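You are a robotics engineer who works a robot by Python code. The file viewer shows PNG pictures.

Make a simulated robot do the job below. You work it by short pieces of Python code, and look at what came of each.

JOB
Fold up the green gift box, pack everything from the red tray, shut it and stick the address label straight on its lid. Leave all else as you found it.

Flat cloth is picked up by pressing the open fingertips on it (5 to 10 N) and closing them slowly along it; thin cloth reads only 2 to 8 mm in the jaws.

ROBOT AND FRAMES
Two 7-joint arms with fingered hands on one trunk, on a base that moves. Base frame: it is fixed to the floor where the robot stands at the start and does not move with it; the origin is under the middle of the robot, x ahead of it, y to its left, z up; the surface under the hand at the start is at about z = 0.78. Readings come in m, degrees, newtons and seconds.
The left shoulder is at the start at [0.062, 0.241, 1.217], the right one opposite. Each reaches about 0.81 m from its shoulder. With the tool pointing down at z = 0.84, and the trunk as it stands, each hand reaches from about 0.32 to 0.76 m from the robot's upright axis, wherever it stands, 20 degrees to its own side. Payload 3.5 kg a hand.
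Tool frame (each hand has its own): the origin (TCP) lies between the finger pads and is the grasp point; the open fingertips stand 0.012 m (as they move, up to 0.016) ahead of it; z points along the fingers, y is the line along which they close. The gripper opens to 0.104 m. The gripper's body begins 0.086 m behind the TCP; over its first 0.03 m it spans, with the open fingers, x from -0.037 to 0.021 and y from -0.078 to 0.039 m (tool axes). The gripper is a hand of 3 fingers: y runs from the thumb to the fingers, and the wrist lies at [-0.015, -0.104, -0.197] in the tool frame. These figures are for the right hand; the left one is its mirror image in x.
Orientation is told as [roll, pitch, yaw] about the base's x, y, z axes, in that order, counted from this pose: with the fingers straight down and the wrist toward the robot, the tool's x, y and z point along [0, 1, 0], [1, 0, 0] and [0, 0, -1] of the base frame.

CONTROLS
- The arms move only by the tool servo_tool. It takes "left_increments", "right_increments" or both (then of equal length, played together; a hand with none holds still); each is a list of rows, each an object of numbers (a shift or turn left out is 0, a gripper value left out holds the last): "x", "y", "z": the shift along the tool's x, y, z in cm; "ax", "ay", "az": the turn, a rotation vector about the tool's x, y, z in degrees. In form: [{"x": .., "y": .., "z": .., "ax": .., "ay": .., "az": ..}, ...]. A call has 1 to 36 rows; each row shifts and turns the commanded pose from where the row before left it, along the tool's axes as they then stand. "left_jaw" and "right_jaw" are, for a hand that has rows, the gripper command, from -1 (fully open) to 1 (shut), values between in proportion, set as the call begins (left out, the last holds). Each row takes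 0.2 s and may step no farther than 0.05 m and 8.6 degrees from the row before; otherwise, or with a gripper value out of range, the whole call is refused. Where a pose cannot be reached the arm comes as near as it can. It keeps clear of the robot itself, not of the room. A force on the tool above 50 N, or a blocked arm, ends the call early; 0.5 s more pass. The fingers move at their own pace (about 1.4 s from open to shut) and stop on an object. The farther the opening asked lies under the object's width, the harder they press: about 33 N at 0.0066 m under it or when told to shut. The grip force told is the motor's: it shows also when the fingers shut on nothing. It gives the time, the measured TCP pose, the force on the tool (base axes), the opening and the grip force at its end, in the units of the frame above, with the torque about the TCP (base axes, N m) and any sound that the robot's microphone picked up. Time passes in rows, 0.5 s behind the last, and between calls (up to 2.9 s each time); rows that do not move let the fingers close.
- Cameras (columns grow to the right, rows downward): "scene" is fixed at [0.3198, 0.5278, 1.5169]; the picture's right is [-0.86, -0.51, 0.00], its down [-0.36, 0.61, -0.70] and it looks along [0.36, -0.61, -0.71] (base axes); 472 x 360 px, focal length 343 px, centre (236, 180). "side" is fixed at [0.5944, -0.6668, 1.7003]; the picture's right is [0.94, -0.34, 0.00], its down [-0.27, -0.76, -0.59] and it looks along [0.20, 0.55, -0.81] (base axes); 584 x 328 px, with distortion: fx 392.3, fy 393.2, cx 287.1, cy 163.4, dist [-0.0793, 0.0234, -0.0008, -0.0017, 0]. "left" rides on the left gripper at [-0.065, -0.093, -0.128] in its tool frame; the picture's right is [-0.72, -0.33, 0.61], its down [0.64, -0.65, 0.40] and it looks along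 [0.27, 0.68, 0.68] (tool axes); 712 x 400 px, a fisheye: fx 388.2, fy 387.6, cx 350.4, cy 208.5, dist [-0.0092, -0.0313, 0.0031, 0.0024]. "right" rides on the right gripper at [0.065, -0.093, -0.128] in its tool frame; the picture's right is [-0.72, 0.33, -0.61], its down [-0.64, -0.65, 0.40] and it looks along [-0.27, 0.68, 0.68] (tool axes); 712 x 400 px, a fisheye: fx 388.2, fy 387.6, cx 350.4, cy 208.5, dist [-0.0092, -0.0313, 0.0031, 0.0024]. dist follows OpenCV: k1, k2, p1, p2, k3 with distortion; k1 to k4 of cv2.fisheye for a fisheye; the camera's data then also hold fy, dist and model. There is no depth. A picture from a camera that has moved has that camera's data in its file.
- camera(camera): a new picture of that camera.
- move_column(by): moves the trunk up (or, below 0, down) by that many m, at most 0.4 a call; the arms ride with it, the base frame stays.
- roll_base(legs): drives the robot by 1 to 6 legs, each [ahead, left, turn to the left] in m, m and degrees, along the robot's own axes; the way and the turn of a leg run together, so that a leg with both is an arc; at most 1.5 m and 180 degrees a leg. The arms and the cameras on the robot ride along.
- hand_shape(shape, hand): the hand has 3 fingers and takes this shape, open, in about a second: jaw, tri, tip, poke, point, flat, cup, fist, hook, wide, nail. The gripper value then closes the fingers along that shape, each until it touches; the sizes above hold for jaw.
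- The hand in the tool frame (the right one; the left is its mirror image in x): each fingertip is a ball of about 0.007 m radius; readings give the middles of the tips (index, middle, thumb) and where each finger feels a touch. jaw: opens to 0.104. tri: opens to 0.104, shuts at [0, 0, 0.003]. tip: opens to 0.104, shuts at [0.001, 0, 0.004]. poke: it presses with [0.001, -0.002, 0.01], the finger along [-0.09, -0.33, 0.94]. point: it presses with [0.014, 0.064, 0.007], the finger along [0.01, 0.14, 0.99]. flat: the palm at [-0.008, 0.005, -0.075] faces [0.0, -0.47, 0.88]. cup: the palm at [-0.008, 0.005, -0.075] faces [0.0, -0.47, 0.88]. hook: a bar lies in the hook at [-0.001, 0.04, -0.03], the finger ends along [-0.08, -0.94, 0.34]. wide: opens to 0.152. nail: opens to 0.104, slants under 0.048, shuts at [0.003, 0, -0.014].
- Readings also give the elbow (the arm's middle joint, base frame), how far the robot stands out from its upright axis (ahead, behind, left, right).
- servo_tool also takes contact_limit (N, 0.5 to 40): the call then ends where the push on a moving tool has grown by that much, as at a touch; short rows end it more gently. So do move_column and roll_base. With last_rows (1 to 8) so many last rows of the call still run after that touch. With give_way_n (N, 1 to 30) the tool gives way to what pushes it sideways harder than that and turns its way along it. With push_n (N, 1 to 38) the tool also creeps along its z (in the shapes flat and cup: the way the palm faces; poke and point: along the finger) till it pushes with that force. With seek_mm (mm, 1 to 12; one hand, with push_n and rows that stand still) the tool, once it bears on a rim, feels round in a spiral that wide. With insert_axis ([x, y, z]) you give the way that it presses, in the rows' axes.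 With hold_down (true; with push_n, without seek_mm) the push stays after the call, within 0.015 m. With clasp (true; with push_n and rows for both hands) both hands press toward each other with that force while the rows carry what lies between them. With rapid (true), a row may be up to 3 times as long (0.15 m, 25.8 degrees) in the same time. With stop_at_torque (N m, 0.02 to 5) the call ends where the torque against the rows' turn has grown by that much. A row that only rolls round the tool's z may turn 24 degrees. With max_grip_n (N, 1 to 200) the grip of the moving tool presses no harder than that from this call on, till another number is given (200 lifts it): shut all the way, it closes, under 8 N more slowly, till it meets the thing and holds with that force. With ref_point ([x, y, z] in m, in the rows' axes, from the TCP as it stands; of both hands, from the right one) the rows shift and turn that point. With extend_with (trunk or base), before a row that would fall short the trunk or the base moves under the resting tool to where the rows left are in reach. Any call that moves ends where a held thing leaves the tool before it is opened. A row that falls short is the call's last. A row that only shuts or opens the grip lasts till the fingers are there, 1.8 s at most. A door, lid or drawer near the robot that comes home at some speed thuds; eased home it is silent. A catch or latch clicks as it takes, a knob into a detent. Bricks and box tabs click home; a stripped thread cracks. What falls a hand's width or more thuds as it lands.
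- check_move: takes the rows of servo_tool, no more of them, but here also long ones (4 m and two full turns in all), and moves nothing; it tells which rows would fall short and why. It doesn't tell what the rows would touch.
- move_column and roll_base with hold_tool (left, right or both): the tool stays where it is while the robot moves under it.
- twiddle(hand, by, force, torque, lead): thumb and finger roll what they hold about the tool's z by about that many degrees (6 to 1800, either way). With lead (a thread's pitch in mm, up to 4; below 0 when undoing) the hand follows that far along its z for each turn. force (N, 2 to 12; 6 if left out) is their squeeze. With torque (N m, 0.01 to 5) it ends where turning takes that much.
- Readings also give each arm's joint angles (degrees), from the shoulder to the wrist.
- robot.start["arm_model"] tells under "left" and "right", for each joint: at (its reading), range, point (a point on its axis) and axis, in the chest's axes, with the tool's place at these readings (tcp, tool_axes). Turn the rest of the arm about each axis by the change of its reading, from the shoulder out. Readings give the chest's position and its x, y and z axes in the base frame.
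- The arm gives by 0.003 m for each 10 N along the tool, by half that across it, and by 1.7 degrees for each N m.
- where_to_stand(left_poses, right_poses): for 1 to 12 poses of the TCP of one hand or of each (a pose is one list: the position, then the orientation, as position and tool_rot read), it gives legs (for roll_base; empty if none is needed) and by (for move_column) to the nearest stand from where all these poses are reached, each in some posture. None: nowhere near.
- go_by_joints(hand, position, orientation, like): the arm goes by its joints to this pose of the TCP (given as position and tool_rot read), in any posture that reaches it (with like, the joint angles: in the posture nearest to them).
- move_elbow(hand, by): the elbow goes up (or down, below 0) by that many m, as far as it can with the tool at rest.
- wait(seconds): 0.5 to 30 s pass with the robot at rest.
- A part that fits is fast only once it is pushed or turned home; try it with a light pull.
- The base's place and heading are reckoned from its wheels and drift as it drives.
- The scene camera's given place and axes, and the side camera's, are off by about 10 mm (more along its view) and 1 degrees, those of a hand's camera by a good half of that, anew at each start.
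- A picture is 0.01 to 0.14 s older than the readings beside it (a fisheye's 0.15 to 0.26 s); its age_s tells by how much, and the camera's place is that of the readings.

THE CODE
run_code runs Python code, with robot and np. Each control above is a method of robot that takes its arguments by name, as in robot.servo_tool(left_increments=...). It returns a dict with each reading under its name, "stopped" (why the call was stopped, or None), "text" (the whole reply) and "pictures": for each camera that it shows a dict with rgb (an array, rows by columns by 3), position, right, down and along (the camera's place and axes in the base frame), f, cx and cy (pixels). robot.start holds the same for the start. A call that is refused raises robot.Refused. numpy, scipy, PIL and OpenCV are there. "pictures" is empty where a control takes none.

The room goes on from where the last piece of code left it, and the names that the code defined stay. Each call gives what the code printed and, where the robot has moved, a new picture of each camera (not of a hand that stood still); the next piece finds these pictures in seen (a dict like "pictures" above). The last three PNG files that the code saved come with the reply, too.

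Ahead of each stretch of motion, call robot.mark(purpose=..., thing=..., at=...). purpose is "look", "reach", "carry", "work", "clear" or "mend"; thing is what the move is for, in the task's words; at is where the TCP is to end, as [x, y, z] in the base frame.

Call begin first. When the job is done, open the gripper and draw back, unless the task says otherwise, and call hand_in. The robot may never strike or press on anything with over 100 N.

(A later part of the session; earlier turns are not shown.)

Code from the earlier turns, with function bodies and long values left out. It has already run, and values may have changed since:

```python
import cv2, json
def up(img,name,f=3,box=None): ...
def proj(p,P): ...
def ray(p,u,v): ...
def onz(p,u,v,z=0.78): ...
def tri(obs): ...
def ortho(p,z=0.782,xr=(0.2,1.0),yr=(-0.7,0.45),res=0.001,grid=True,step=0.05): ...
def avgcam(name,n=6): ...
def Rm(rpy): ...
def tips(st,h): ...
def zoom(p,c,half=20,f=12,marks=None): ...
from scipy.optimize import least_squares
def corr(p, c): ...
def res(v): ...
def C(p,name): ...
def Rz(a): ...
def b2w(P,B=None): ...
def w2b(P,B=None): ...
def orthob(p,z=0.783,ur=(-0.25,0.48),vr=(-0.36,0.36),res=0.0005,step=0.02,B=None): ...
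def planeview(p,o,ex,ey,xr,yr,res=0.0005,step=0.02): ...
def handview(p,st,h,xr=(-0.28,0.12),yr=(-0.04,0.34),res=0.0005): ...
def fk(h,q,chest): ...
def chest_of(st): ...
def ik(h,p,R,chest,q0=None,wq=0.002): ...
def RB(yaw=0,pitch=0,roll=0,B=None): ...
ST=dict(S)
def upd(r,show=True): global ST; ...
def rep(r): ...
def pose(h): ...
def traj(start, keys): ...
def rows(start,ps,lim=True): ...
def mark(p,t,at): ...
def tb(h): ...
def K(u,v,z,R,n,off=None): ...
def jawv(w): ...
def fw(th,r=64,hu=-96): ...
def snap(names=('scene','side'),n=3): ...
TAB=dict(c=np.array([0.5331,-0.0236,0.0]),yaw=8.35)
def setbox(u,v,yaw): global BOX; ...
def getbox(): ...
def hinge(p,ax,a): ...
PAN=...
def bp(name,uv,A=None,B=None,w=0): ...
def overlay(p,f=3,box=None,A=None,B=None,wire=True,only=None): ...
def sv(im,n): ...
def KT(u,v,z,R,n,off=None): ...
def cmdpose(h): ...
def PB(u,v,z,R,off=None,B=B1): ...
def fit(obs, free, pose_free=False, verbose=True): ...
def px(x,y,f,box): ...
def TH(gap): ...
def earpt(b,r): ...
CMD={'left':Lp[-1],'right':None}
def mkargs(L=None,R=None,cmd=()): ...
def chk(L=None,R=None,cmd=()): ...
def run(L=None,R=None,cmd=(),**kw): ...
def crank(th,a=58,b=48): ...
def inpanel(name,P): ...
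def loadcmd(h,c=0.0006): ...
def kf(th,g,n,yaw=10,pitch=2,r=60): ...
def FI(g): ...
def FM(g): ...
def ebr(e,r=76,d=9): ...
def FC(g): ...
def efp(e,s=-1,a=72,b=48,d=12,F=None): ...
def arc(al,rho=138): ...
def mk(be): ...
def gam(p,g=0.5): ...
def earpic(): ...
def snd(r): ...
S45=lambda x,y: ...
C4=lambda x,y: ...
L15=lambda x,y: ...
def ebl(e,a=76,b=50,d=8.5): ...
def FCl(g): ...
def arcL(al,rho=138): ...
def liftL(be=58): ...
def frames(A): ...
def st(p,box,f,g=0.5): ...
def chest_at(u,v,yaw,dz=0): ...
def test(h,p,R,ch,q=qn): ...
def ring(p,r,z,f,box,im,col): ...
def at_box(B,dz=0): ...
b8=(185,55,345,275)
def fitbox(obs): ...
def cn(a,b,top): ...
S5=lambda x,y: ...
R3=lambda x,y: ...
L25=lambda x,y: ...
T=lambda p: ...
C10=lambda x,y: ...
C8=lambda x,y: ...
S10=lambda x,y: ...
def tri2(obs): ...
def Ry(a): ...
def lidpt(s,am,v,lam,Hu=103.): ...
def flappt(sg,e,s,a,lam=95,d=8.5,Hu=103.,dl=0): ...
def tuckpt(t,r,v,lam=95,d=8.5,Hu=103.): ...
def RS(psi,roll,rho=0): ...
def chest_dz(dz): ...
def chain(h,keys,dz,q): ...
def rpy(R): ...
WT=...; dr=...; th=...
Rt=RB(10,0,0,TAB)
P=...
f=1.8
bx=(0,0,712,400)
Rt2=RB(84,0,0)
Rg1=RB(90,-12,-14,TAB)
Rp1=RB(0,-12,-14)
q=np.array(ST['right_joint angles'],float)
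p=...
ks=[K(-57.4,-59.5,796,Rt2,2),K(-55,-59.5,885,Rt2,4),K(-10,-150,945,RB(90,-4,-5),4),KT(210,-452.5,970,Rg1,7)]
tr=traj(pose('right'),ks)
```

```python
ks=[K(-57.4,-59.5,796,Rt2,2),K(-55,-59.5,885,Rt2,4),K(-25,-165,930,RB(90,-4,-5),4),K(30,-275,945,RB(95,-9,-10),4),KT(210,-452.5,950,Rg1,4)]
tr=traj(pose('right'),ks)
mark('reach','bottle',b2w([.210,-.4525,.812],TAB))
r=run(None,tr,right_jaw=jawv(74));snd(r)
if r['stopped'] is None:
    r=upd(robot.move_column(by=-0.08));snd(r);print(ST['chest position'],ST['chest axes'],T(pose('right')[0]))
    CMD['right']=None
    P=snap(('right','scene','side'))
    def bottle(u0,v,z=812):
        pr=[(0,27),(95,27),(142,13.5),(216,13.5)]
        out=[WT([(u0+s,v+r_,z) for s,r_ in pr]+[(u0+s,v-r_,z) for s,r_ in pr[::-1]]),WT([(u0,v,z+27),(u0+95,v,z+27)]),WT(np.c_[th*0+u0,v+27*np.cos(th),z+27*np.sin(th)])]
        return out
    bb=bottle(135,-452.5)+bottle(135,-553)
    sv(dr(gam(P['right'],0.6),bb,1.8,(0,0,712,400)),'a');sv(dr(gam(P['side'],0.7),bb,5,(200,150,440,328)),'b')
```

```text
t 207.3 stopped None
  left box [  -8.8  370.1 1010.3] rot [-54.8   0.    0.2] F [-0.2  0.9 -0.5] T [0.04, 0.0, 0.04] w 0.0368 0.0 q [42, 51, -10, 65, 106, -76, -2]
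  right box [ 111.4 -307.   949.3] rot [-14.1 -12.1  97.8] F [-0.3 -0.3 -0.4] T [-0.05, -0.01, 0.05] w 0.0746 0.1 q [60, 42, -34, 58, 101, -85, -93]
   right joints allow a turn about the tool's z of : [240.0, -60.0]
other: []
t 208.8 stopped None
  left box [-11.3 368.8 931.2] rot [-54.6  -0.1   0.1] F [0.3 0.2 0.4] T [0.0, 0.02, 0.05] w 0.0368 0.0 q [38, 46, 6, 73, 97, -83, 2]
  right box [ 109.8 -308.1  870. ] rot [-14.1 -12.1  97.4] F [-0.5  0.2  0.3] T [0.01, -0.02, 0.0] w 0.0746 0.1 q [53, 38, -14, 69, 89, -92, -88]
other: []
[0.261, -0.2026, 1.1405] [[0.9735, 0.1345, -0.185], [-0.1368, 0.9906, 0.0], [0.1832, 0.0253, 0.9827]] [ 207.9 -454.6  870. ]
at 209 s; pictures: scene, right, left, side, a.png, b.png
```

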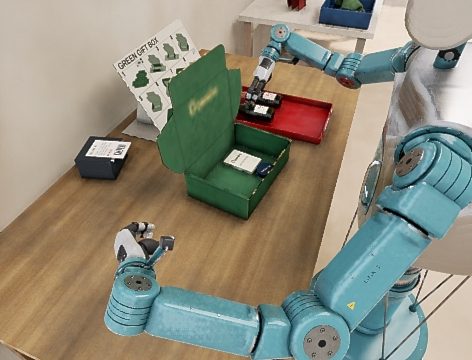

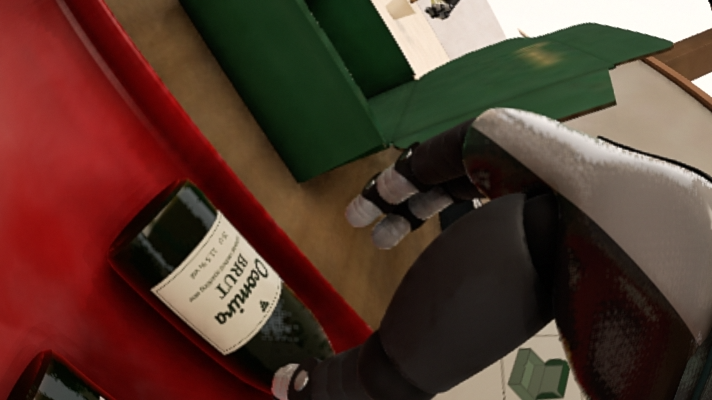

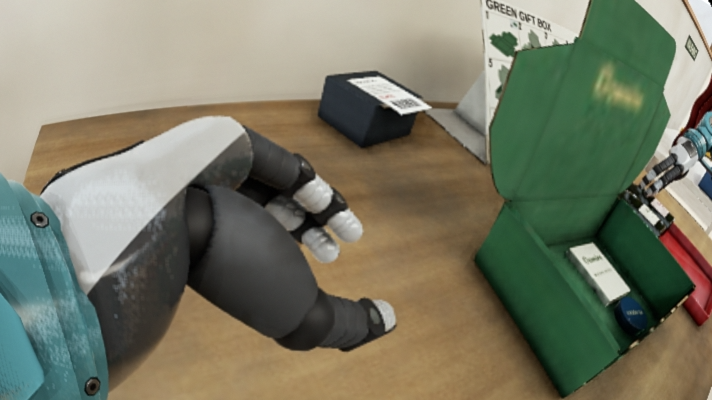

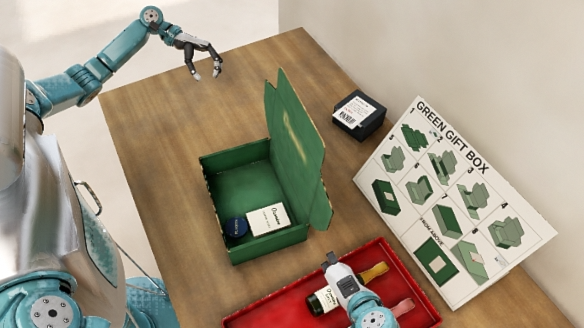

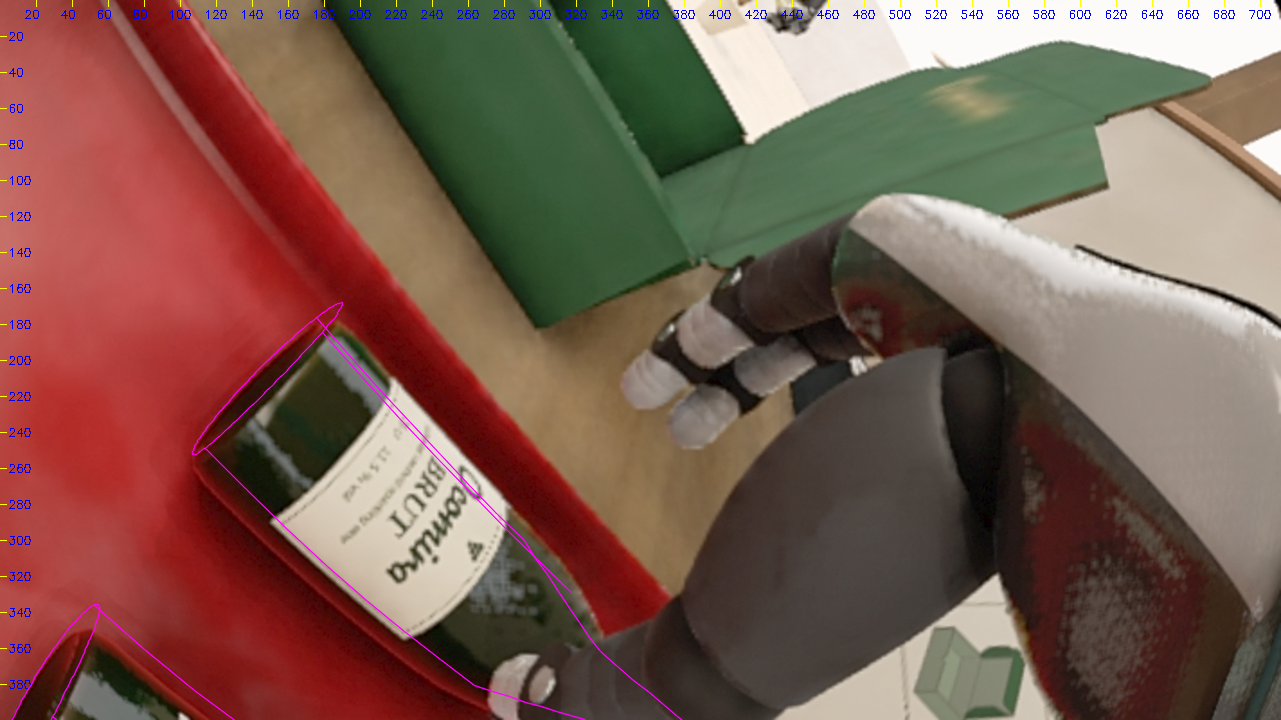

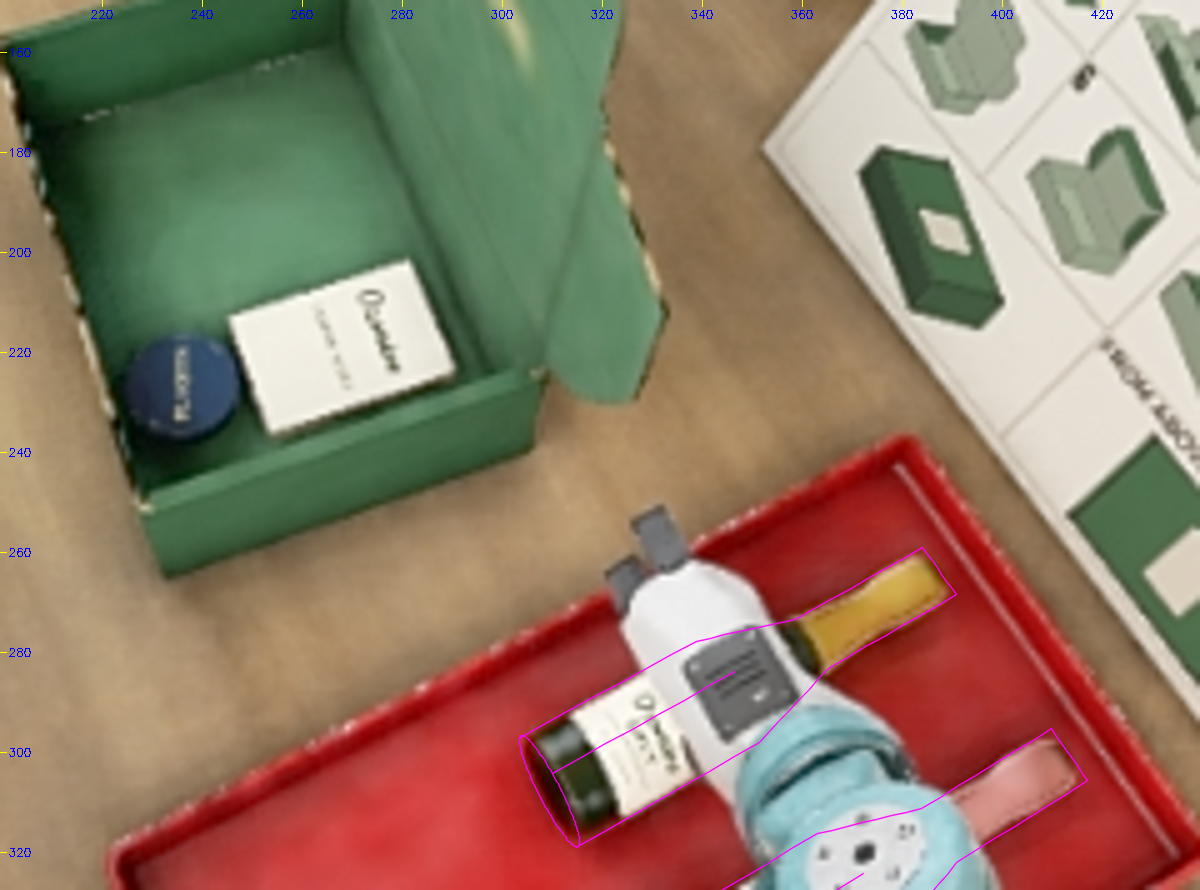

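```python
r=run(None,traj(pose('right'),[KT(211,-452.5,811,Rg1,5)]));print(T(pose('right')[0]),T(tips(ST,'right')))
if r['stopped'] is None and np.linalg.norm(ST['right_contact_force'])<3:
    r=run(None,[CMD['right']]*3,cmd=('right',),right_jaw=jawv(30),max_grip_n=30);print(T(tips(ST,'right')))
```

```text
t 210.3 stopped None
  left box [ -9.1 369.  930.5] rot [-54.7   0.    0.3] F [ 0.2 -1.1  0.3] T [-0.03, -0.03, -0.05] w 0.0368 0.1 q [38, 46, 5, 73, 97, -83, 2]
  right box [ 114.  -304.2  809.1] rot [-14.1 -12.2  98. ] F [-0.  -0.2  0.7] T [-0.01, 0.03, 0.05] w 0.0746 0.0 q [51, 35, -15, 61, 87, -89, -97]
   right joints allow a turn about the tool's z of : [290.0, -90.0]
[ 212.6 -451.3  809.1] [[ 207.2 -406.8  812.8]
 [ 224.1 -407.6  816.7]
 [ 213.9 -494.8  796.9]]
t 212.6 stopped None
  left box [ -8.9 368.9 930.3] rot [-54.7   0.    0.3] F [-0.1  0.2  0. ] T [0.02, 0.01, 0.02] w 0.0368 0.1 q [38, 46, 5, 73, 97, -83, 2]
  right box [ 114.5 -304.2  808.9] rot [-14.  -12.1  98. ] F [-0.1 -0.4  0.1] T [0.0, 0.01, 0.01] w 0.0405 30.1 q [51, 35, -15, 61, 87, -88, -97]
   left_mean force : [-0.15, 0.12, -0.07]
   right_mean force : [-0.04, 0.0, -0.02]
   right_touch : [[0.0048, 0.0236, 0.0034], [-0.0115, 0.0245, 0.0027], [0.0003, -0.0276, 0.0008]]
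   right joints allow a turn about the tool's z of : [290.0, -90.0]
[[ 209.4 -423.1  809.8]
 [ 224.4 -423.1  813.6]
 [ 213.6 -479.4  799.3]]
at 213 s; pictures: scene, right, side
```

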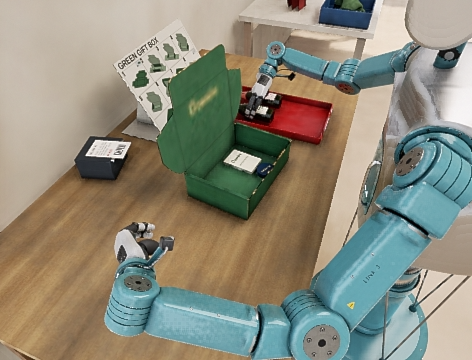

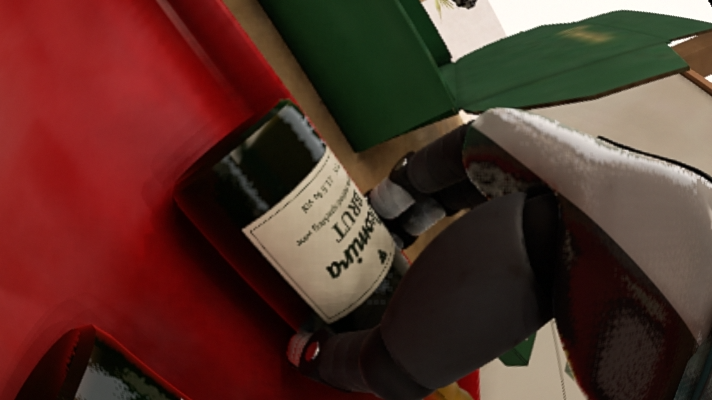

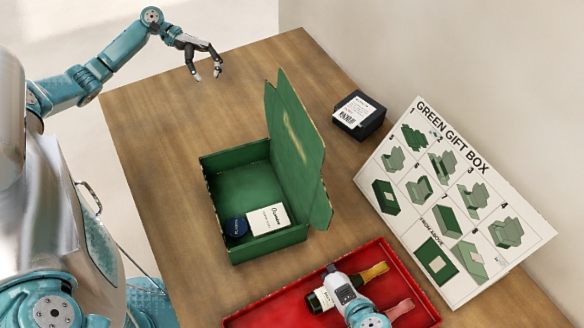

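```python
def handpts(h,g):
    s=1 if h=='right' else -1;t=g/2+7
    fb=0.55*t+37;tbm=0.6*t+24   # finger / thumb bulge centres
    P_=[];
    for x in(6,-11):
        for a in np.linspace(0,1,4): P_.append((x*1.0+(2 if x>0 else -4)*a,t+(fb-t)*a,3.5-43*a,7+1.5*a))
        for a in(0.5,1): P_.append((x+(3 if x>0 else -6),fb+(30-fb)*a,-40-45*a,10))
    for a in np.linspace(0,1,4): P_.append((0,-t-(tbm-t)*a,3-38*a,7.5+2*a))
    P_+=[(0,-52,-60,13),(-5,-52,-85,20),(-5,-15,-92,24),(-5,15,-92,22),(-8,-50,-115,28),(-12,-78,-155,32),(-15,-104,-197,42),(65,-93,-128,20),(40,-85,-145,12)]
    A=np.array(P_,float);A[:,0]*=s;return A
def polyd(X,Q):
    n=np.cross(Q[1]-Q[0],Q[2]-Q[0])
    for i in range(2,len(Q)-1):
        m=np.cross(Q[i]-Q[0],Q[i+1]-Q[0])
        if np.linalg.norm(m)>np.linalg.norm(n): n=m
    n/=np.linalg.norm(n);e1=(Q[1]-Q[0])/np.linalg.norm(Q[1]-Q[0]);e2=np.cross(n,e1)
    q=np.c_[(Q-Q[0])@e1,(Q-Q[0])@e2].astype(np.float32);out=[]
    for x in X:
        d=cv2.pointPolygonTest(q*1000,(float((x-Q[0])@e1*1000),float((x-Q[0])@e2*1000)),True)
        out.append(np.hypot((x-Q[0])@n*1000,min(d,0)))
    return np.array(out)
def clear(h,g,poses,extra=None,A=None,skip=('floor',),show=25):
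    Hp=handpts(h,g);Hp=Hp if extra is None else np.vstack([Hp,extra])
    pans={n:bp(n,pl,A,None) for n,pl in PAN.items() if n not in skip and not n.startswith('e')}
    for i,(p,R) in enumerate(poses):
        X=p+Hp[:,:3]@R.T/1000;res=[]
        for n,Q in pans.items():
            d=polyd(X,Q)-Hp[:,3]-1.5;j=d.argmin()
            if d[j]<show: res.append((n,int(round(d[j])),int(j)))
        if res: print(i,(w2b(p)*1000).round().astype(int).tolist(),res)
print(list(PAN));print(len(handpts('right',50)))
p,R=pose('right')
def botpts(p,R,u0,v):
    pr=[(12,26),(35,26),(60,26),(85,26),(110,23),(135,16),(160,13.5),(185,13.5),(205,13.5)]
    return np.array([np.r_[(WT([u0+s,v,810.5])-p)@R*1000,r_] for s,r_ in pr])
BP1=botpts(p,R,135,-451.5)
ks=[K(110,-303,865,Rg1,3),K(55,-270,915,RB(75,-8,-14),4),K(10,-150,922,RB(38,-5,-14),5),K(24,-10,918,RB(9,-5,-14),5),K(38,43,890,RB(2,-8,-14),3),K(46,44,816,RB(0,-12,-14),5)]
tr=traj(pose('right'),ks);clear('right',44,tr,BP1,skip=('floor','bot','base'));chk(None,tr)
```

```text
['base', 'F', 'B', 'lid', 'tuck', 'dL', 'eFL', 'eBL', 'oL', 'iL', 'dR', 'eFR', 'eBR', 'oR', 'iR']
25
17 [29, 13, 913] [('lid', 24, 9)]
18 [34, 34, 902] [('lid', 19, 9)]
19 [38, 43, 890] [('lid', 14, 3), ('oL', 15, 25), ('iL', 11, 25)]
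20 [40, 43, 876] [('lid', 11, 3), ('oL', 9, 25), ('iL', 4, 25)]
21 [43, 44, 858] [('B', 18, 1), ('lid', 8, 3), ('oL', 7, 25), ('iL', 2, 25)]
22 [44, 44, 841] [('B', 10, 2), ('lid', 6, 3), ('oL', 7, 25), ('iL', 2, 25)]
23 [46, 44, 825] [('B', 4, 3), ('lid', 4, 3), ('oL', 6, 25), ('iL', 1, 25)]
24 [46, 44, 816] [('B', 3, 3), ('lid', 4, 3), ('oL', 6, 25), ('iL', 1, 25)]
check: every row is in reach
at 213 s; pictures: scene, side
```

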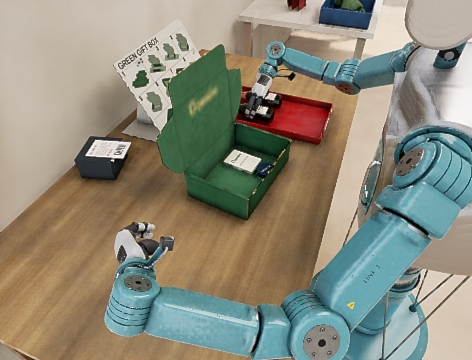

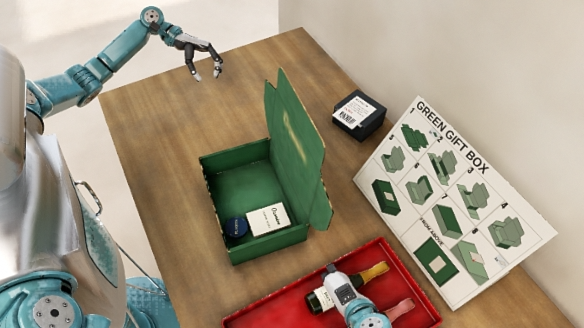

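```python
ks=[K(110,-303,865,Rg1,3),K(55,-270,915,RB(75,-8,-14),4),K(10,-150,922,RB(38,-5,-14),5),K(22,-10,918,RB(9,-5,-14),5),K(34,42,890,RB(2,-8,-14),3),K(42,43,818,RB(0,-12,-14),5)]
tr=traj(pose('right'),ks)
mark('carry','bottle',b2w([.042,.043,.808]))
r=run(None,tr[:3]);snd(r)
P=snap(('right',),1);sv(gam(P['right'],0.6)['rgb'],'a')
```

```text
t 214.3 stopped None
  left box [ -8.9 368.9 930.2] rot [-54.7   0.    0.3] F [ 0.1 -0.4  0.2] T [0.02, 0.0, 0.01] w 0.0368 0.1 q [38, 46, 5, 73, 97, -82, 2]
  right box [ 108.2 -302.5  864.5] rot [-14.  -12.1  98. ] F [ 0.1 -0.  -3.4] T [0.0, -0.02, 0.0] w 0.0397 30.2 q [52, 38, -14, 69, 89, -92, -88]
   right_touch : [[0.0058, 0.0238, 0.003], [-0.0111, 0.0248, 0.0029], [-0.0015, -0.027, 0.0004]]
   right joints allow a turn about the tool's z of : [300.0, -100.0]
other: []
at 214 s; pictures: scene, right, side, a.png
```

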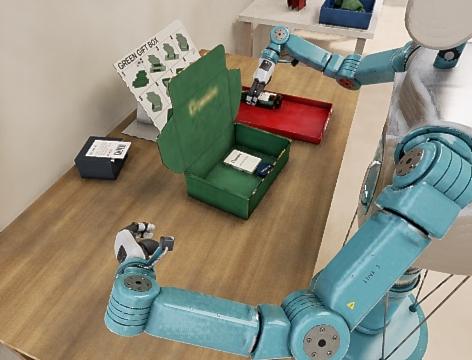

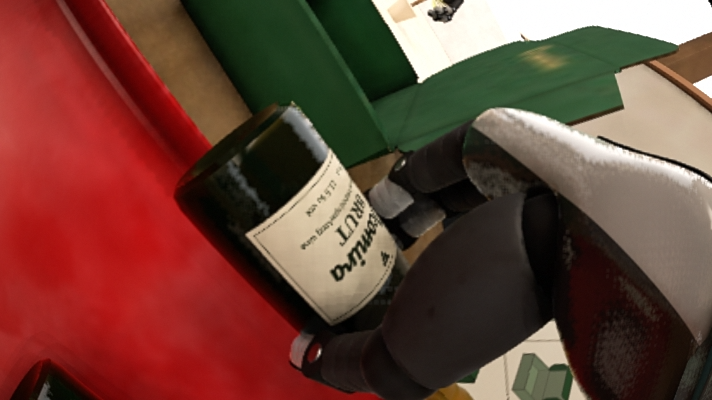

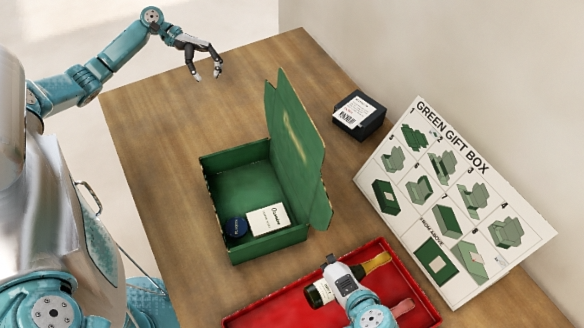

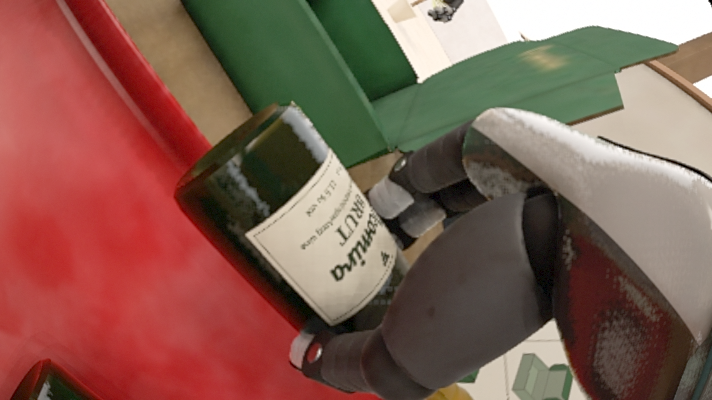

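```python
r=run(None,tr[3:],cmd=('right',));snd(r)
if r['stopped'] is None and abs(ST['right_contact_force'][2]+3.4)<2:
    r=run(None,traj(pose('right'),[K(43,43,804,Rp1,4)]),contact_limit=3.5);snd(r)
P=snap(('left','side'));sv(overlay(gam(P['side'],0.7),5,b8,wire=False),'a');sv(overlay(gam(P['left'],0.7),3,(450,100,712,400),wire=False),'b')
```

```text
t 219.2 stopped None
  left box [ -8.9 369.1 930.2] rot [-54.7   0.    0.3] F [-0.3 -0.1  0.3] T [-0.03, -0.02, 0.03] w 0.0368 0.0 q [38, 47, 6, 73, 97, -83, 2]
  right box [ 41.6  42.1 817.9] rot [-13.9 -11.5   0.4] F [-0.5  0.2 -5. ] T [0.02, 0.01, -0.03] w 0.0396 30.3 q [75, -6, -88, 77, 14, -101, 83]
   right_touch : [[0.006, 0.0241, 0.0034], [-0.0126, 0.0248, 0.003], [0.0003, -0.0271, 0.0005]]
   right joints allow a turn about the tool's z of : [30.0, -130.0]
other: []
t 220.2 stopped None
  left box [ -9.  369.1 930.2] rot [-54.7   0.    0.3] F [-0.3  0.4  0.3] T [-0.01, 0.01, -0.02] w 0.0368 0.0 q [38, 46, 5, 73, 97, -83, 2]
  right box [ 42.7  42.3 806.3] rot [-14.1 -12.3  -0.1] F [-0.6  0.7 -0.1] T [-0.03, 0.02, -0.02] w 0.0396 30.0 q [73, -7, -89, 75, 13, -99, 84]
   right_touch : [[0.0061, 0.0247, 0.0025], [-0.0119, 0.0249, 0.0023], [0.0005, -0.0265, 0.0002]]
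   right joints allow a turn about the tool's z of : [30.0, -130.0]
other: []
at 220 s; pictures: scene, right, side, a.png, b.png
```

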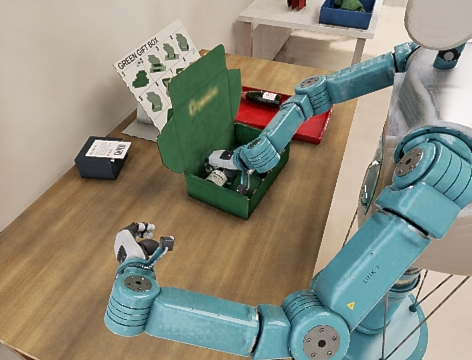

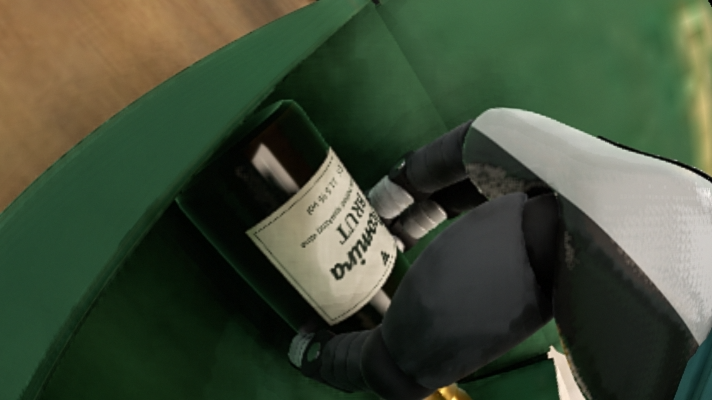

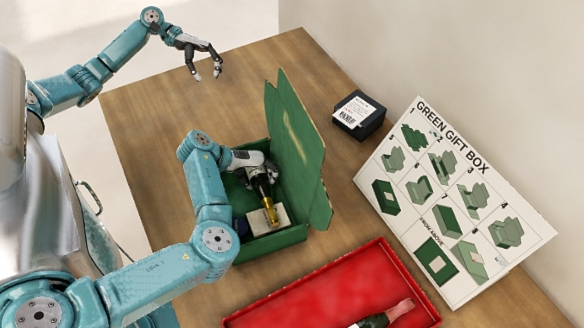

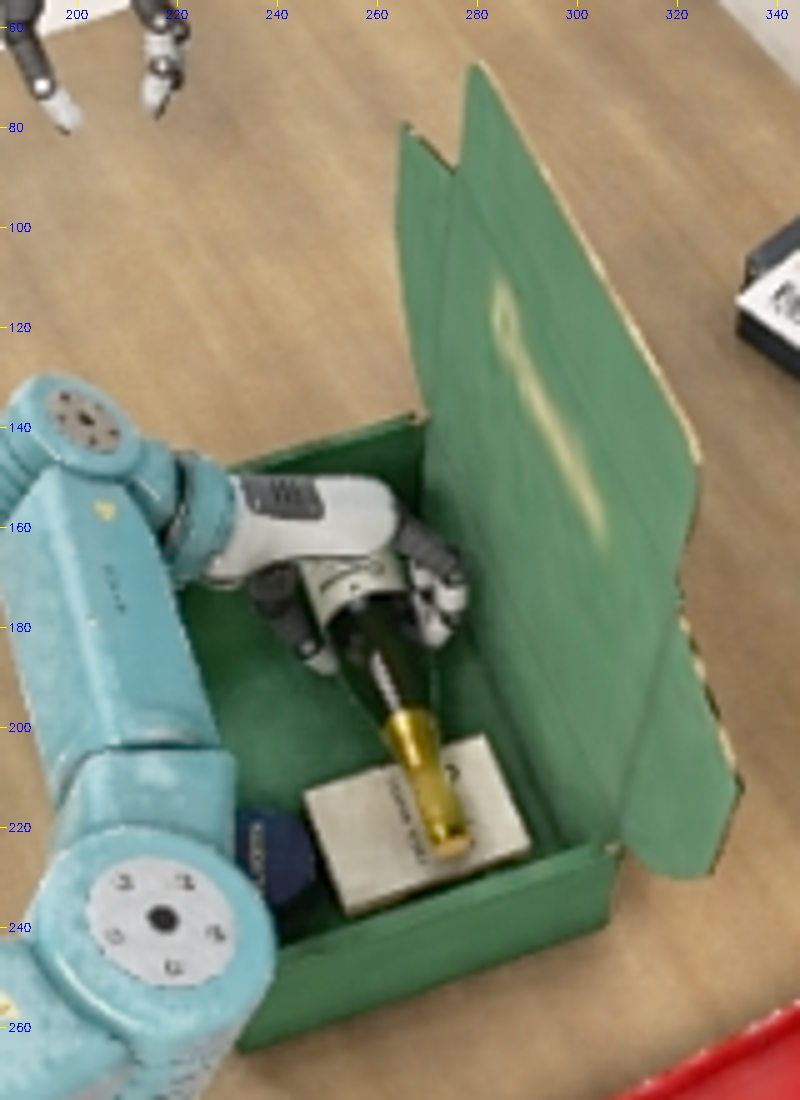

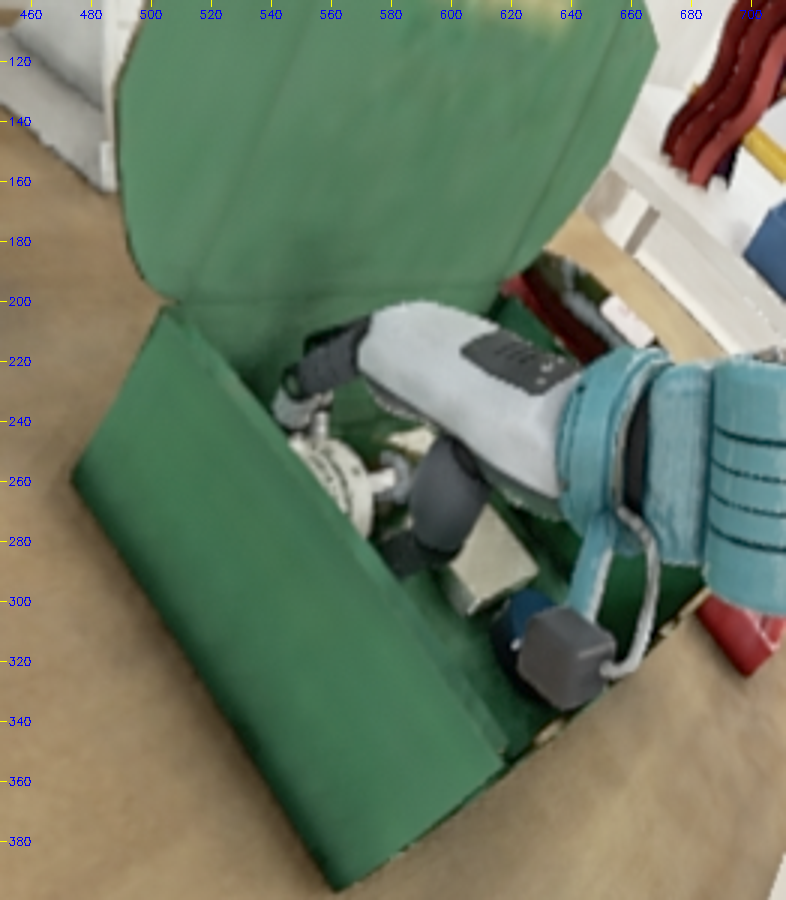

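```python
Rg2=RB(90,0,-14,TAB)
ks=[K(41,42.3,807,Rp1,2),K(39,43,822,Rp1,2),K(26,42,885,RB(2,-9,-14),3),K(10,-80,915,RB(28,-3,-14),5),K(40,-290,915,RB(70,0,-14),6),KT(208,-550,868,Rg2,6)]
tr=traj(pose('right'),ks);clear('right',66,tr,skip=('base',),show=15)
if chk(None,tr):
    mark('reach','bottle',b2w([.212,-.553,.81],TAB))
    r=run(None,tr[:7],right_jaw=jawv(64));snd(r)
    r=run(None,tr[7:],cmd=('right',),right_jaw=jawv(74));snd(r)
    P=snap(('right','scene','side'))
    bb=bottle(135,-553,810.5)
    sv(dr(gam(P['right'],0.6),bb,1.8,(0,0,712,400)),'a');sv(overlay(gam(P['side'],0.7),5,b8),'b')
```

```text
0 [42, 42, 806] [('B', 0, 3), ('lid', 5, 9), ('oL', 5, 23), ('iL', 5, 23)]
1 [41, 42, 807] [('B', 1, 3), ('lid', 5, 9), ('oL', 6, 23), ('iL', 5, 23)]
2 [40, 43, 812] [('B', 2, 3), ('lid', 4, 9), ('oL', 11, 23), ('iL', 10, 23)]
3 [39, 43, 822] [('B', 4, 3), ('lid', 4, 3)]
4 [36, 43, 841] [('B', 12, 2), ('lid', 9, 3)]
check: every row is in reach
t 222.0 stopped None
  left box [ -9.  369.1 930.1] rot [-54.7   0.    0.3] F [ 0.3 -0.1 -0.1] T [0.01, 0.02, 0.02] w 0.0368 0.1 q [38, 46, 5, 73, 97, -82, 2]
  right box [ 24.7  43.3 882.7] rot [-14.2  -8.9   1.9] F [ 0.6 -0.7  0.1] T [0.01, 0.02, -0.03] w 0.0641 0.1 q [85, -5, -88, 85, 28, -106, 83]
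   right joints allow a turn about the tool's z of : [40.0, -140.0]
other: []
t 226.0 stopped None
  left box [ -9.2 369.1 930.4] rot [-54.7   0.    0.3] F [0.2 0.6 0.3] T [0.05, 0.01, -0.02] w 0.0368 0.0 q [38, 47, 6, 74, 97, -83, 2]
  right box [ 119.8 -402.5  866.4] rot [-13.9   0.1  97.8] F [0.1 0.6 0.4] T [0.0, 0.01, 0.01] w 0.0737 0.0 q [86, 60, -79, 61, 123, -74, -102]
   right joints allow a turn about the tool's z of : [50.0, -90.0]
other: []
at 226 s; pictures: scene, right, side, a.png, b.png
```

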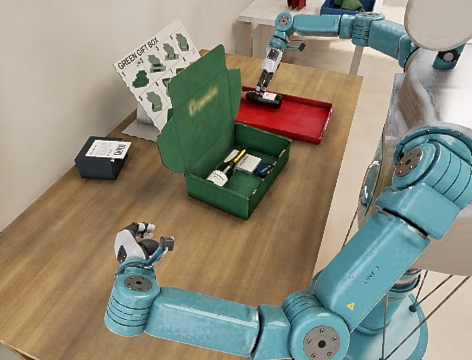

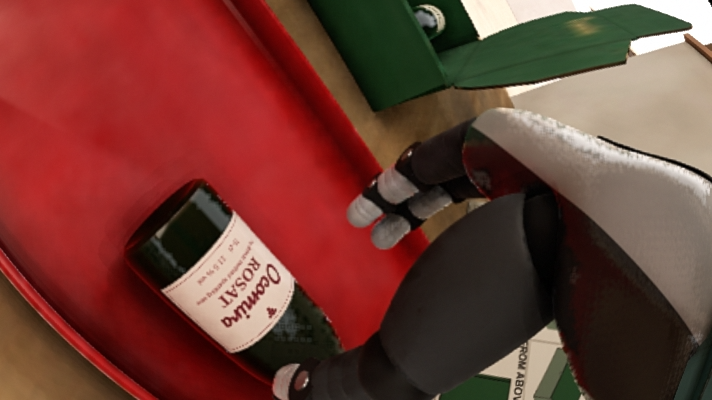

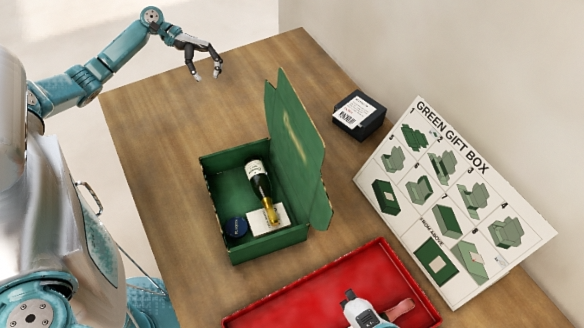

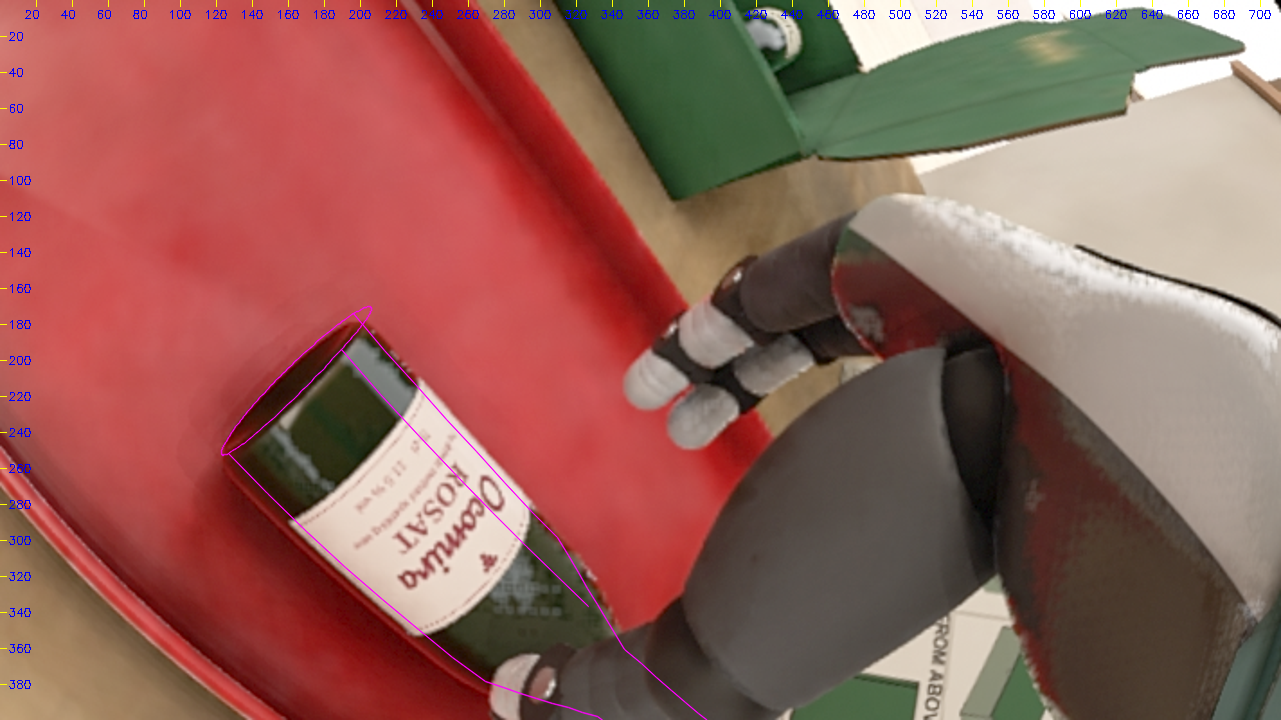

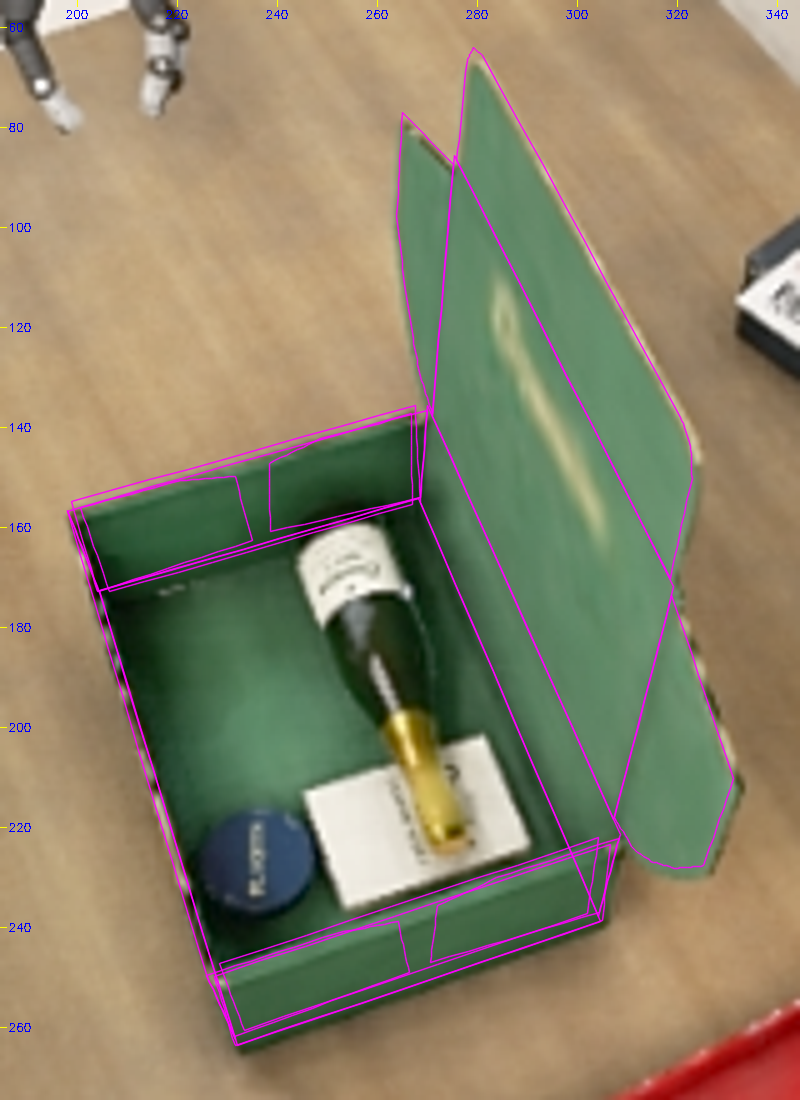

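```python
r=run(None,traj(pose('right'),[KT(211,-552.5,810,Rg2,5)]));print(T(pose('right')[0]),T(tips(ST,'right')))
if r['stopped'] is None and np.linalg.norm(ST['right_contact_force'])<3:
    r=run(None,[CMD['right']]*3,cmd=('right',),right_jaw=jawv(30),max_grip_n=30);print(T(tips(ST,'right')))
    p,R=pose('right');BP2=botpts(p,R,135,-552.5)
    ks=[KT(207,-549,865,Rg2,3),K(45,-320,912,RB(72,0,-14),4),K(-10,-150,920,RB(36,0,-14),5),K(-27,-10,918,RB(13,0,-14),5),K(-29,40,890,RB(9,0,-14),3),K(-28,42,816,RB(9,2,-14),5)]
    tr=traj(pose('right'),ks);clear('right',44,tr,BP2,skip=('base',),show=15);chk(None,tr)
    Hp=np.vstack([handpts('right',44),BP2]);p,R=tr[-1];X=w2b(p+Hp[:,:3]@R.T/1000)*1000
    print('to bottle1',(np.hypot(X[:12,0]-42.7,X[:12,2]-809)-26-Hp[:12,3]).round());print(X[25:].round())
```

```text
t 227.5 stopped None
  left box [ -9.1 369.  930.3] rot [-54.7   0.    0.3] F [ 0.1 -0.4 -0.1] T [0.03, 0.03, 0.01] w 0.0368 0.0 q [38, 47, 6, 74, 97, -83, 2]
  right box [ 127.3 -404.4  809.7] rot [-13.9   0.1  97.8] F [-0.2  0.4  0.3] T [-0.01, 0.0, -0.03] w 0.0737 0.0 q [79, 54, -78, 51, 124, -72, -110]
   right joints allow a turn about the tool's z of : [50.0, -40.0]
[ 212.  -552.3  809.7] [[ 207.2 -508.2  804.1]
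 [ 223.7 -508.2  808.5]
 [ 213.  -597.3  806.7]]
t 229.0 stopped None
  left box [ -9.  369.  930.3] rot [-54.7   0.    0.3] F [ 0.5 -0.7  0.2] T [0.01, 0.0, 0.02] w 0.0368 0.1 q [38, 47, 6, 74, 97, -83, 2]
  right box [ 127.1 -404.5  809.4] rot [-13.8   0.1  97.8] F [-0.  -1.2 -0.9] T [-0.01, 0.0, -0.02] w 0.0411 30.1 q [79, 54, -78, 51, 124, -72, -110]
   left_mean force : [-0.03, 0.03, -0.11]
   right_mean force : [0.26, -0.46, 0.03]
   right_touch : [[0.0066, 0.0252, 0.0042], [-0.0107, 0.0249, 0.0029], [-0.0001, -0.0259, 0.0026]]
   right joints allow a turn about the tool's z of : [50.0, -40.0]
[[ 206.4 -523.5  804.6]
 [ 223.1 -523.   808.7]
 [ 212.4 -583.3  806.5]]
19 [-29, 40, 890] [('iL', 15, 25)]
20 [-29, 41, 876] [('oL', 13, 25), ('iL', 8, 25)]
21 [-29, 41, 858] [('oL', 11, 25), ('iL', 6, 25)]
22 [-28, 42, 841] [('oL', 11, 25), ('iL', 6, 25)]
23 [-28, 42, 825] [('F', 14, 16), ('oL', 11, 25), ('iL', 6, 25)]
24 [-28, 42, 816] [('F', 9, 16), ('oL', 11, 25), ('iL', 6, 25)]
check: every row is in reach
to bottle1 [10.  5.  5. 12. 35. 60.  8.  4.  7. 15. 39. 64.]
[[-38. 106. 817.]
 [-35.  83. 817.]
 [-31.  59. 817.]
 [-27.  34. 817.]
 [-23.   9. 817.]
 [-19. -15. 817.]
 [-15. -40. 817.]
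 [-11. -65. 817.]
 [ -8. -85. 818.]]
at 229 s; pictures: scene, right, side
```

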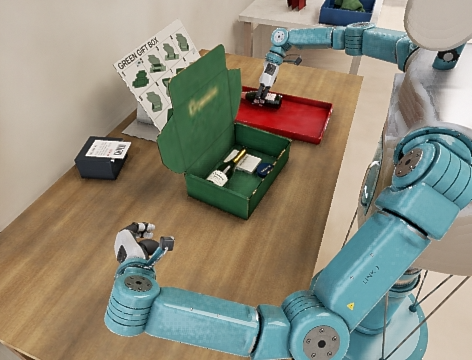

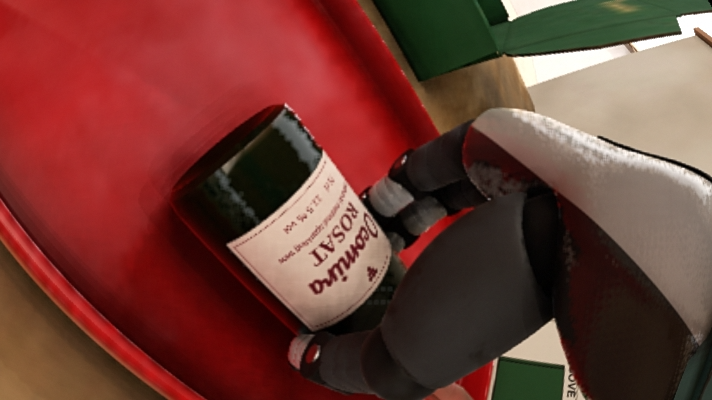

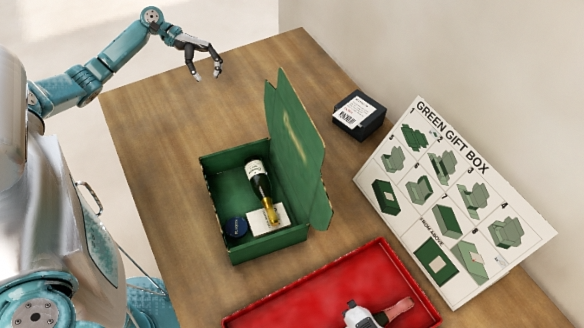

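```python
mark('carry','bottle',b2w([-.028,.042,.807]))
r=run(None,tr);snd(r)
Rp2=RB(8,2,-14)
if r['stopped'] is None and abs(ST['right_contact_force'][2]+3.8)<2:
    r=run(None,traj(pose('right'),[K(-27,42,804.5,Rp2,4)]),contact_limit=3.5);snd(r)
P=snap(('left','side'));sv(overlay(gam(P['side'],0.7),5,b8,wire=False),'a');sv(overlay(gam(P['left'],0.7),3,(450,100,712,400),wire=False),'b')
```

```text
t 234.4 stopped None
  left box [ -9.3 369.  930.4] rot [-54.7   0.    0.3] F [-0.9  0.4 -0.3] T [0.01, -0.03, 0.0] w 0.0368 0.0 q [38, 46, 5, 73, 97, -83, 2]
  right box [-28.7  42.9 817.3] rot [-13.5   1.5   9. ] F [-2.2  0.1 -1.1] T [0.0, -0.21, -0.01] w 0.0402 29.6 q [84, -3, -96, 90, 38, -98, 87]
   right_touch : [[0.0071, 0.0243, 0.0044], [-0.0095, 0.025, 0.0036], [-0.0004, -0.0275, 0.0029]]
   right joints allow a turn about the tool's z of : [50.0, -140.0]
other: []
at 234 s; pictures: scene, right, side, a.png, b.png
```

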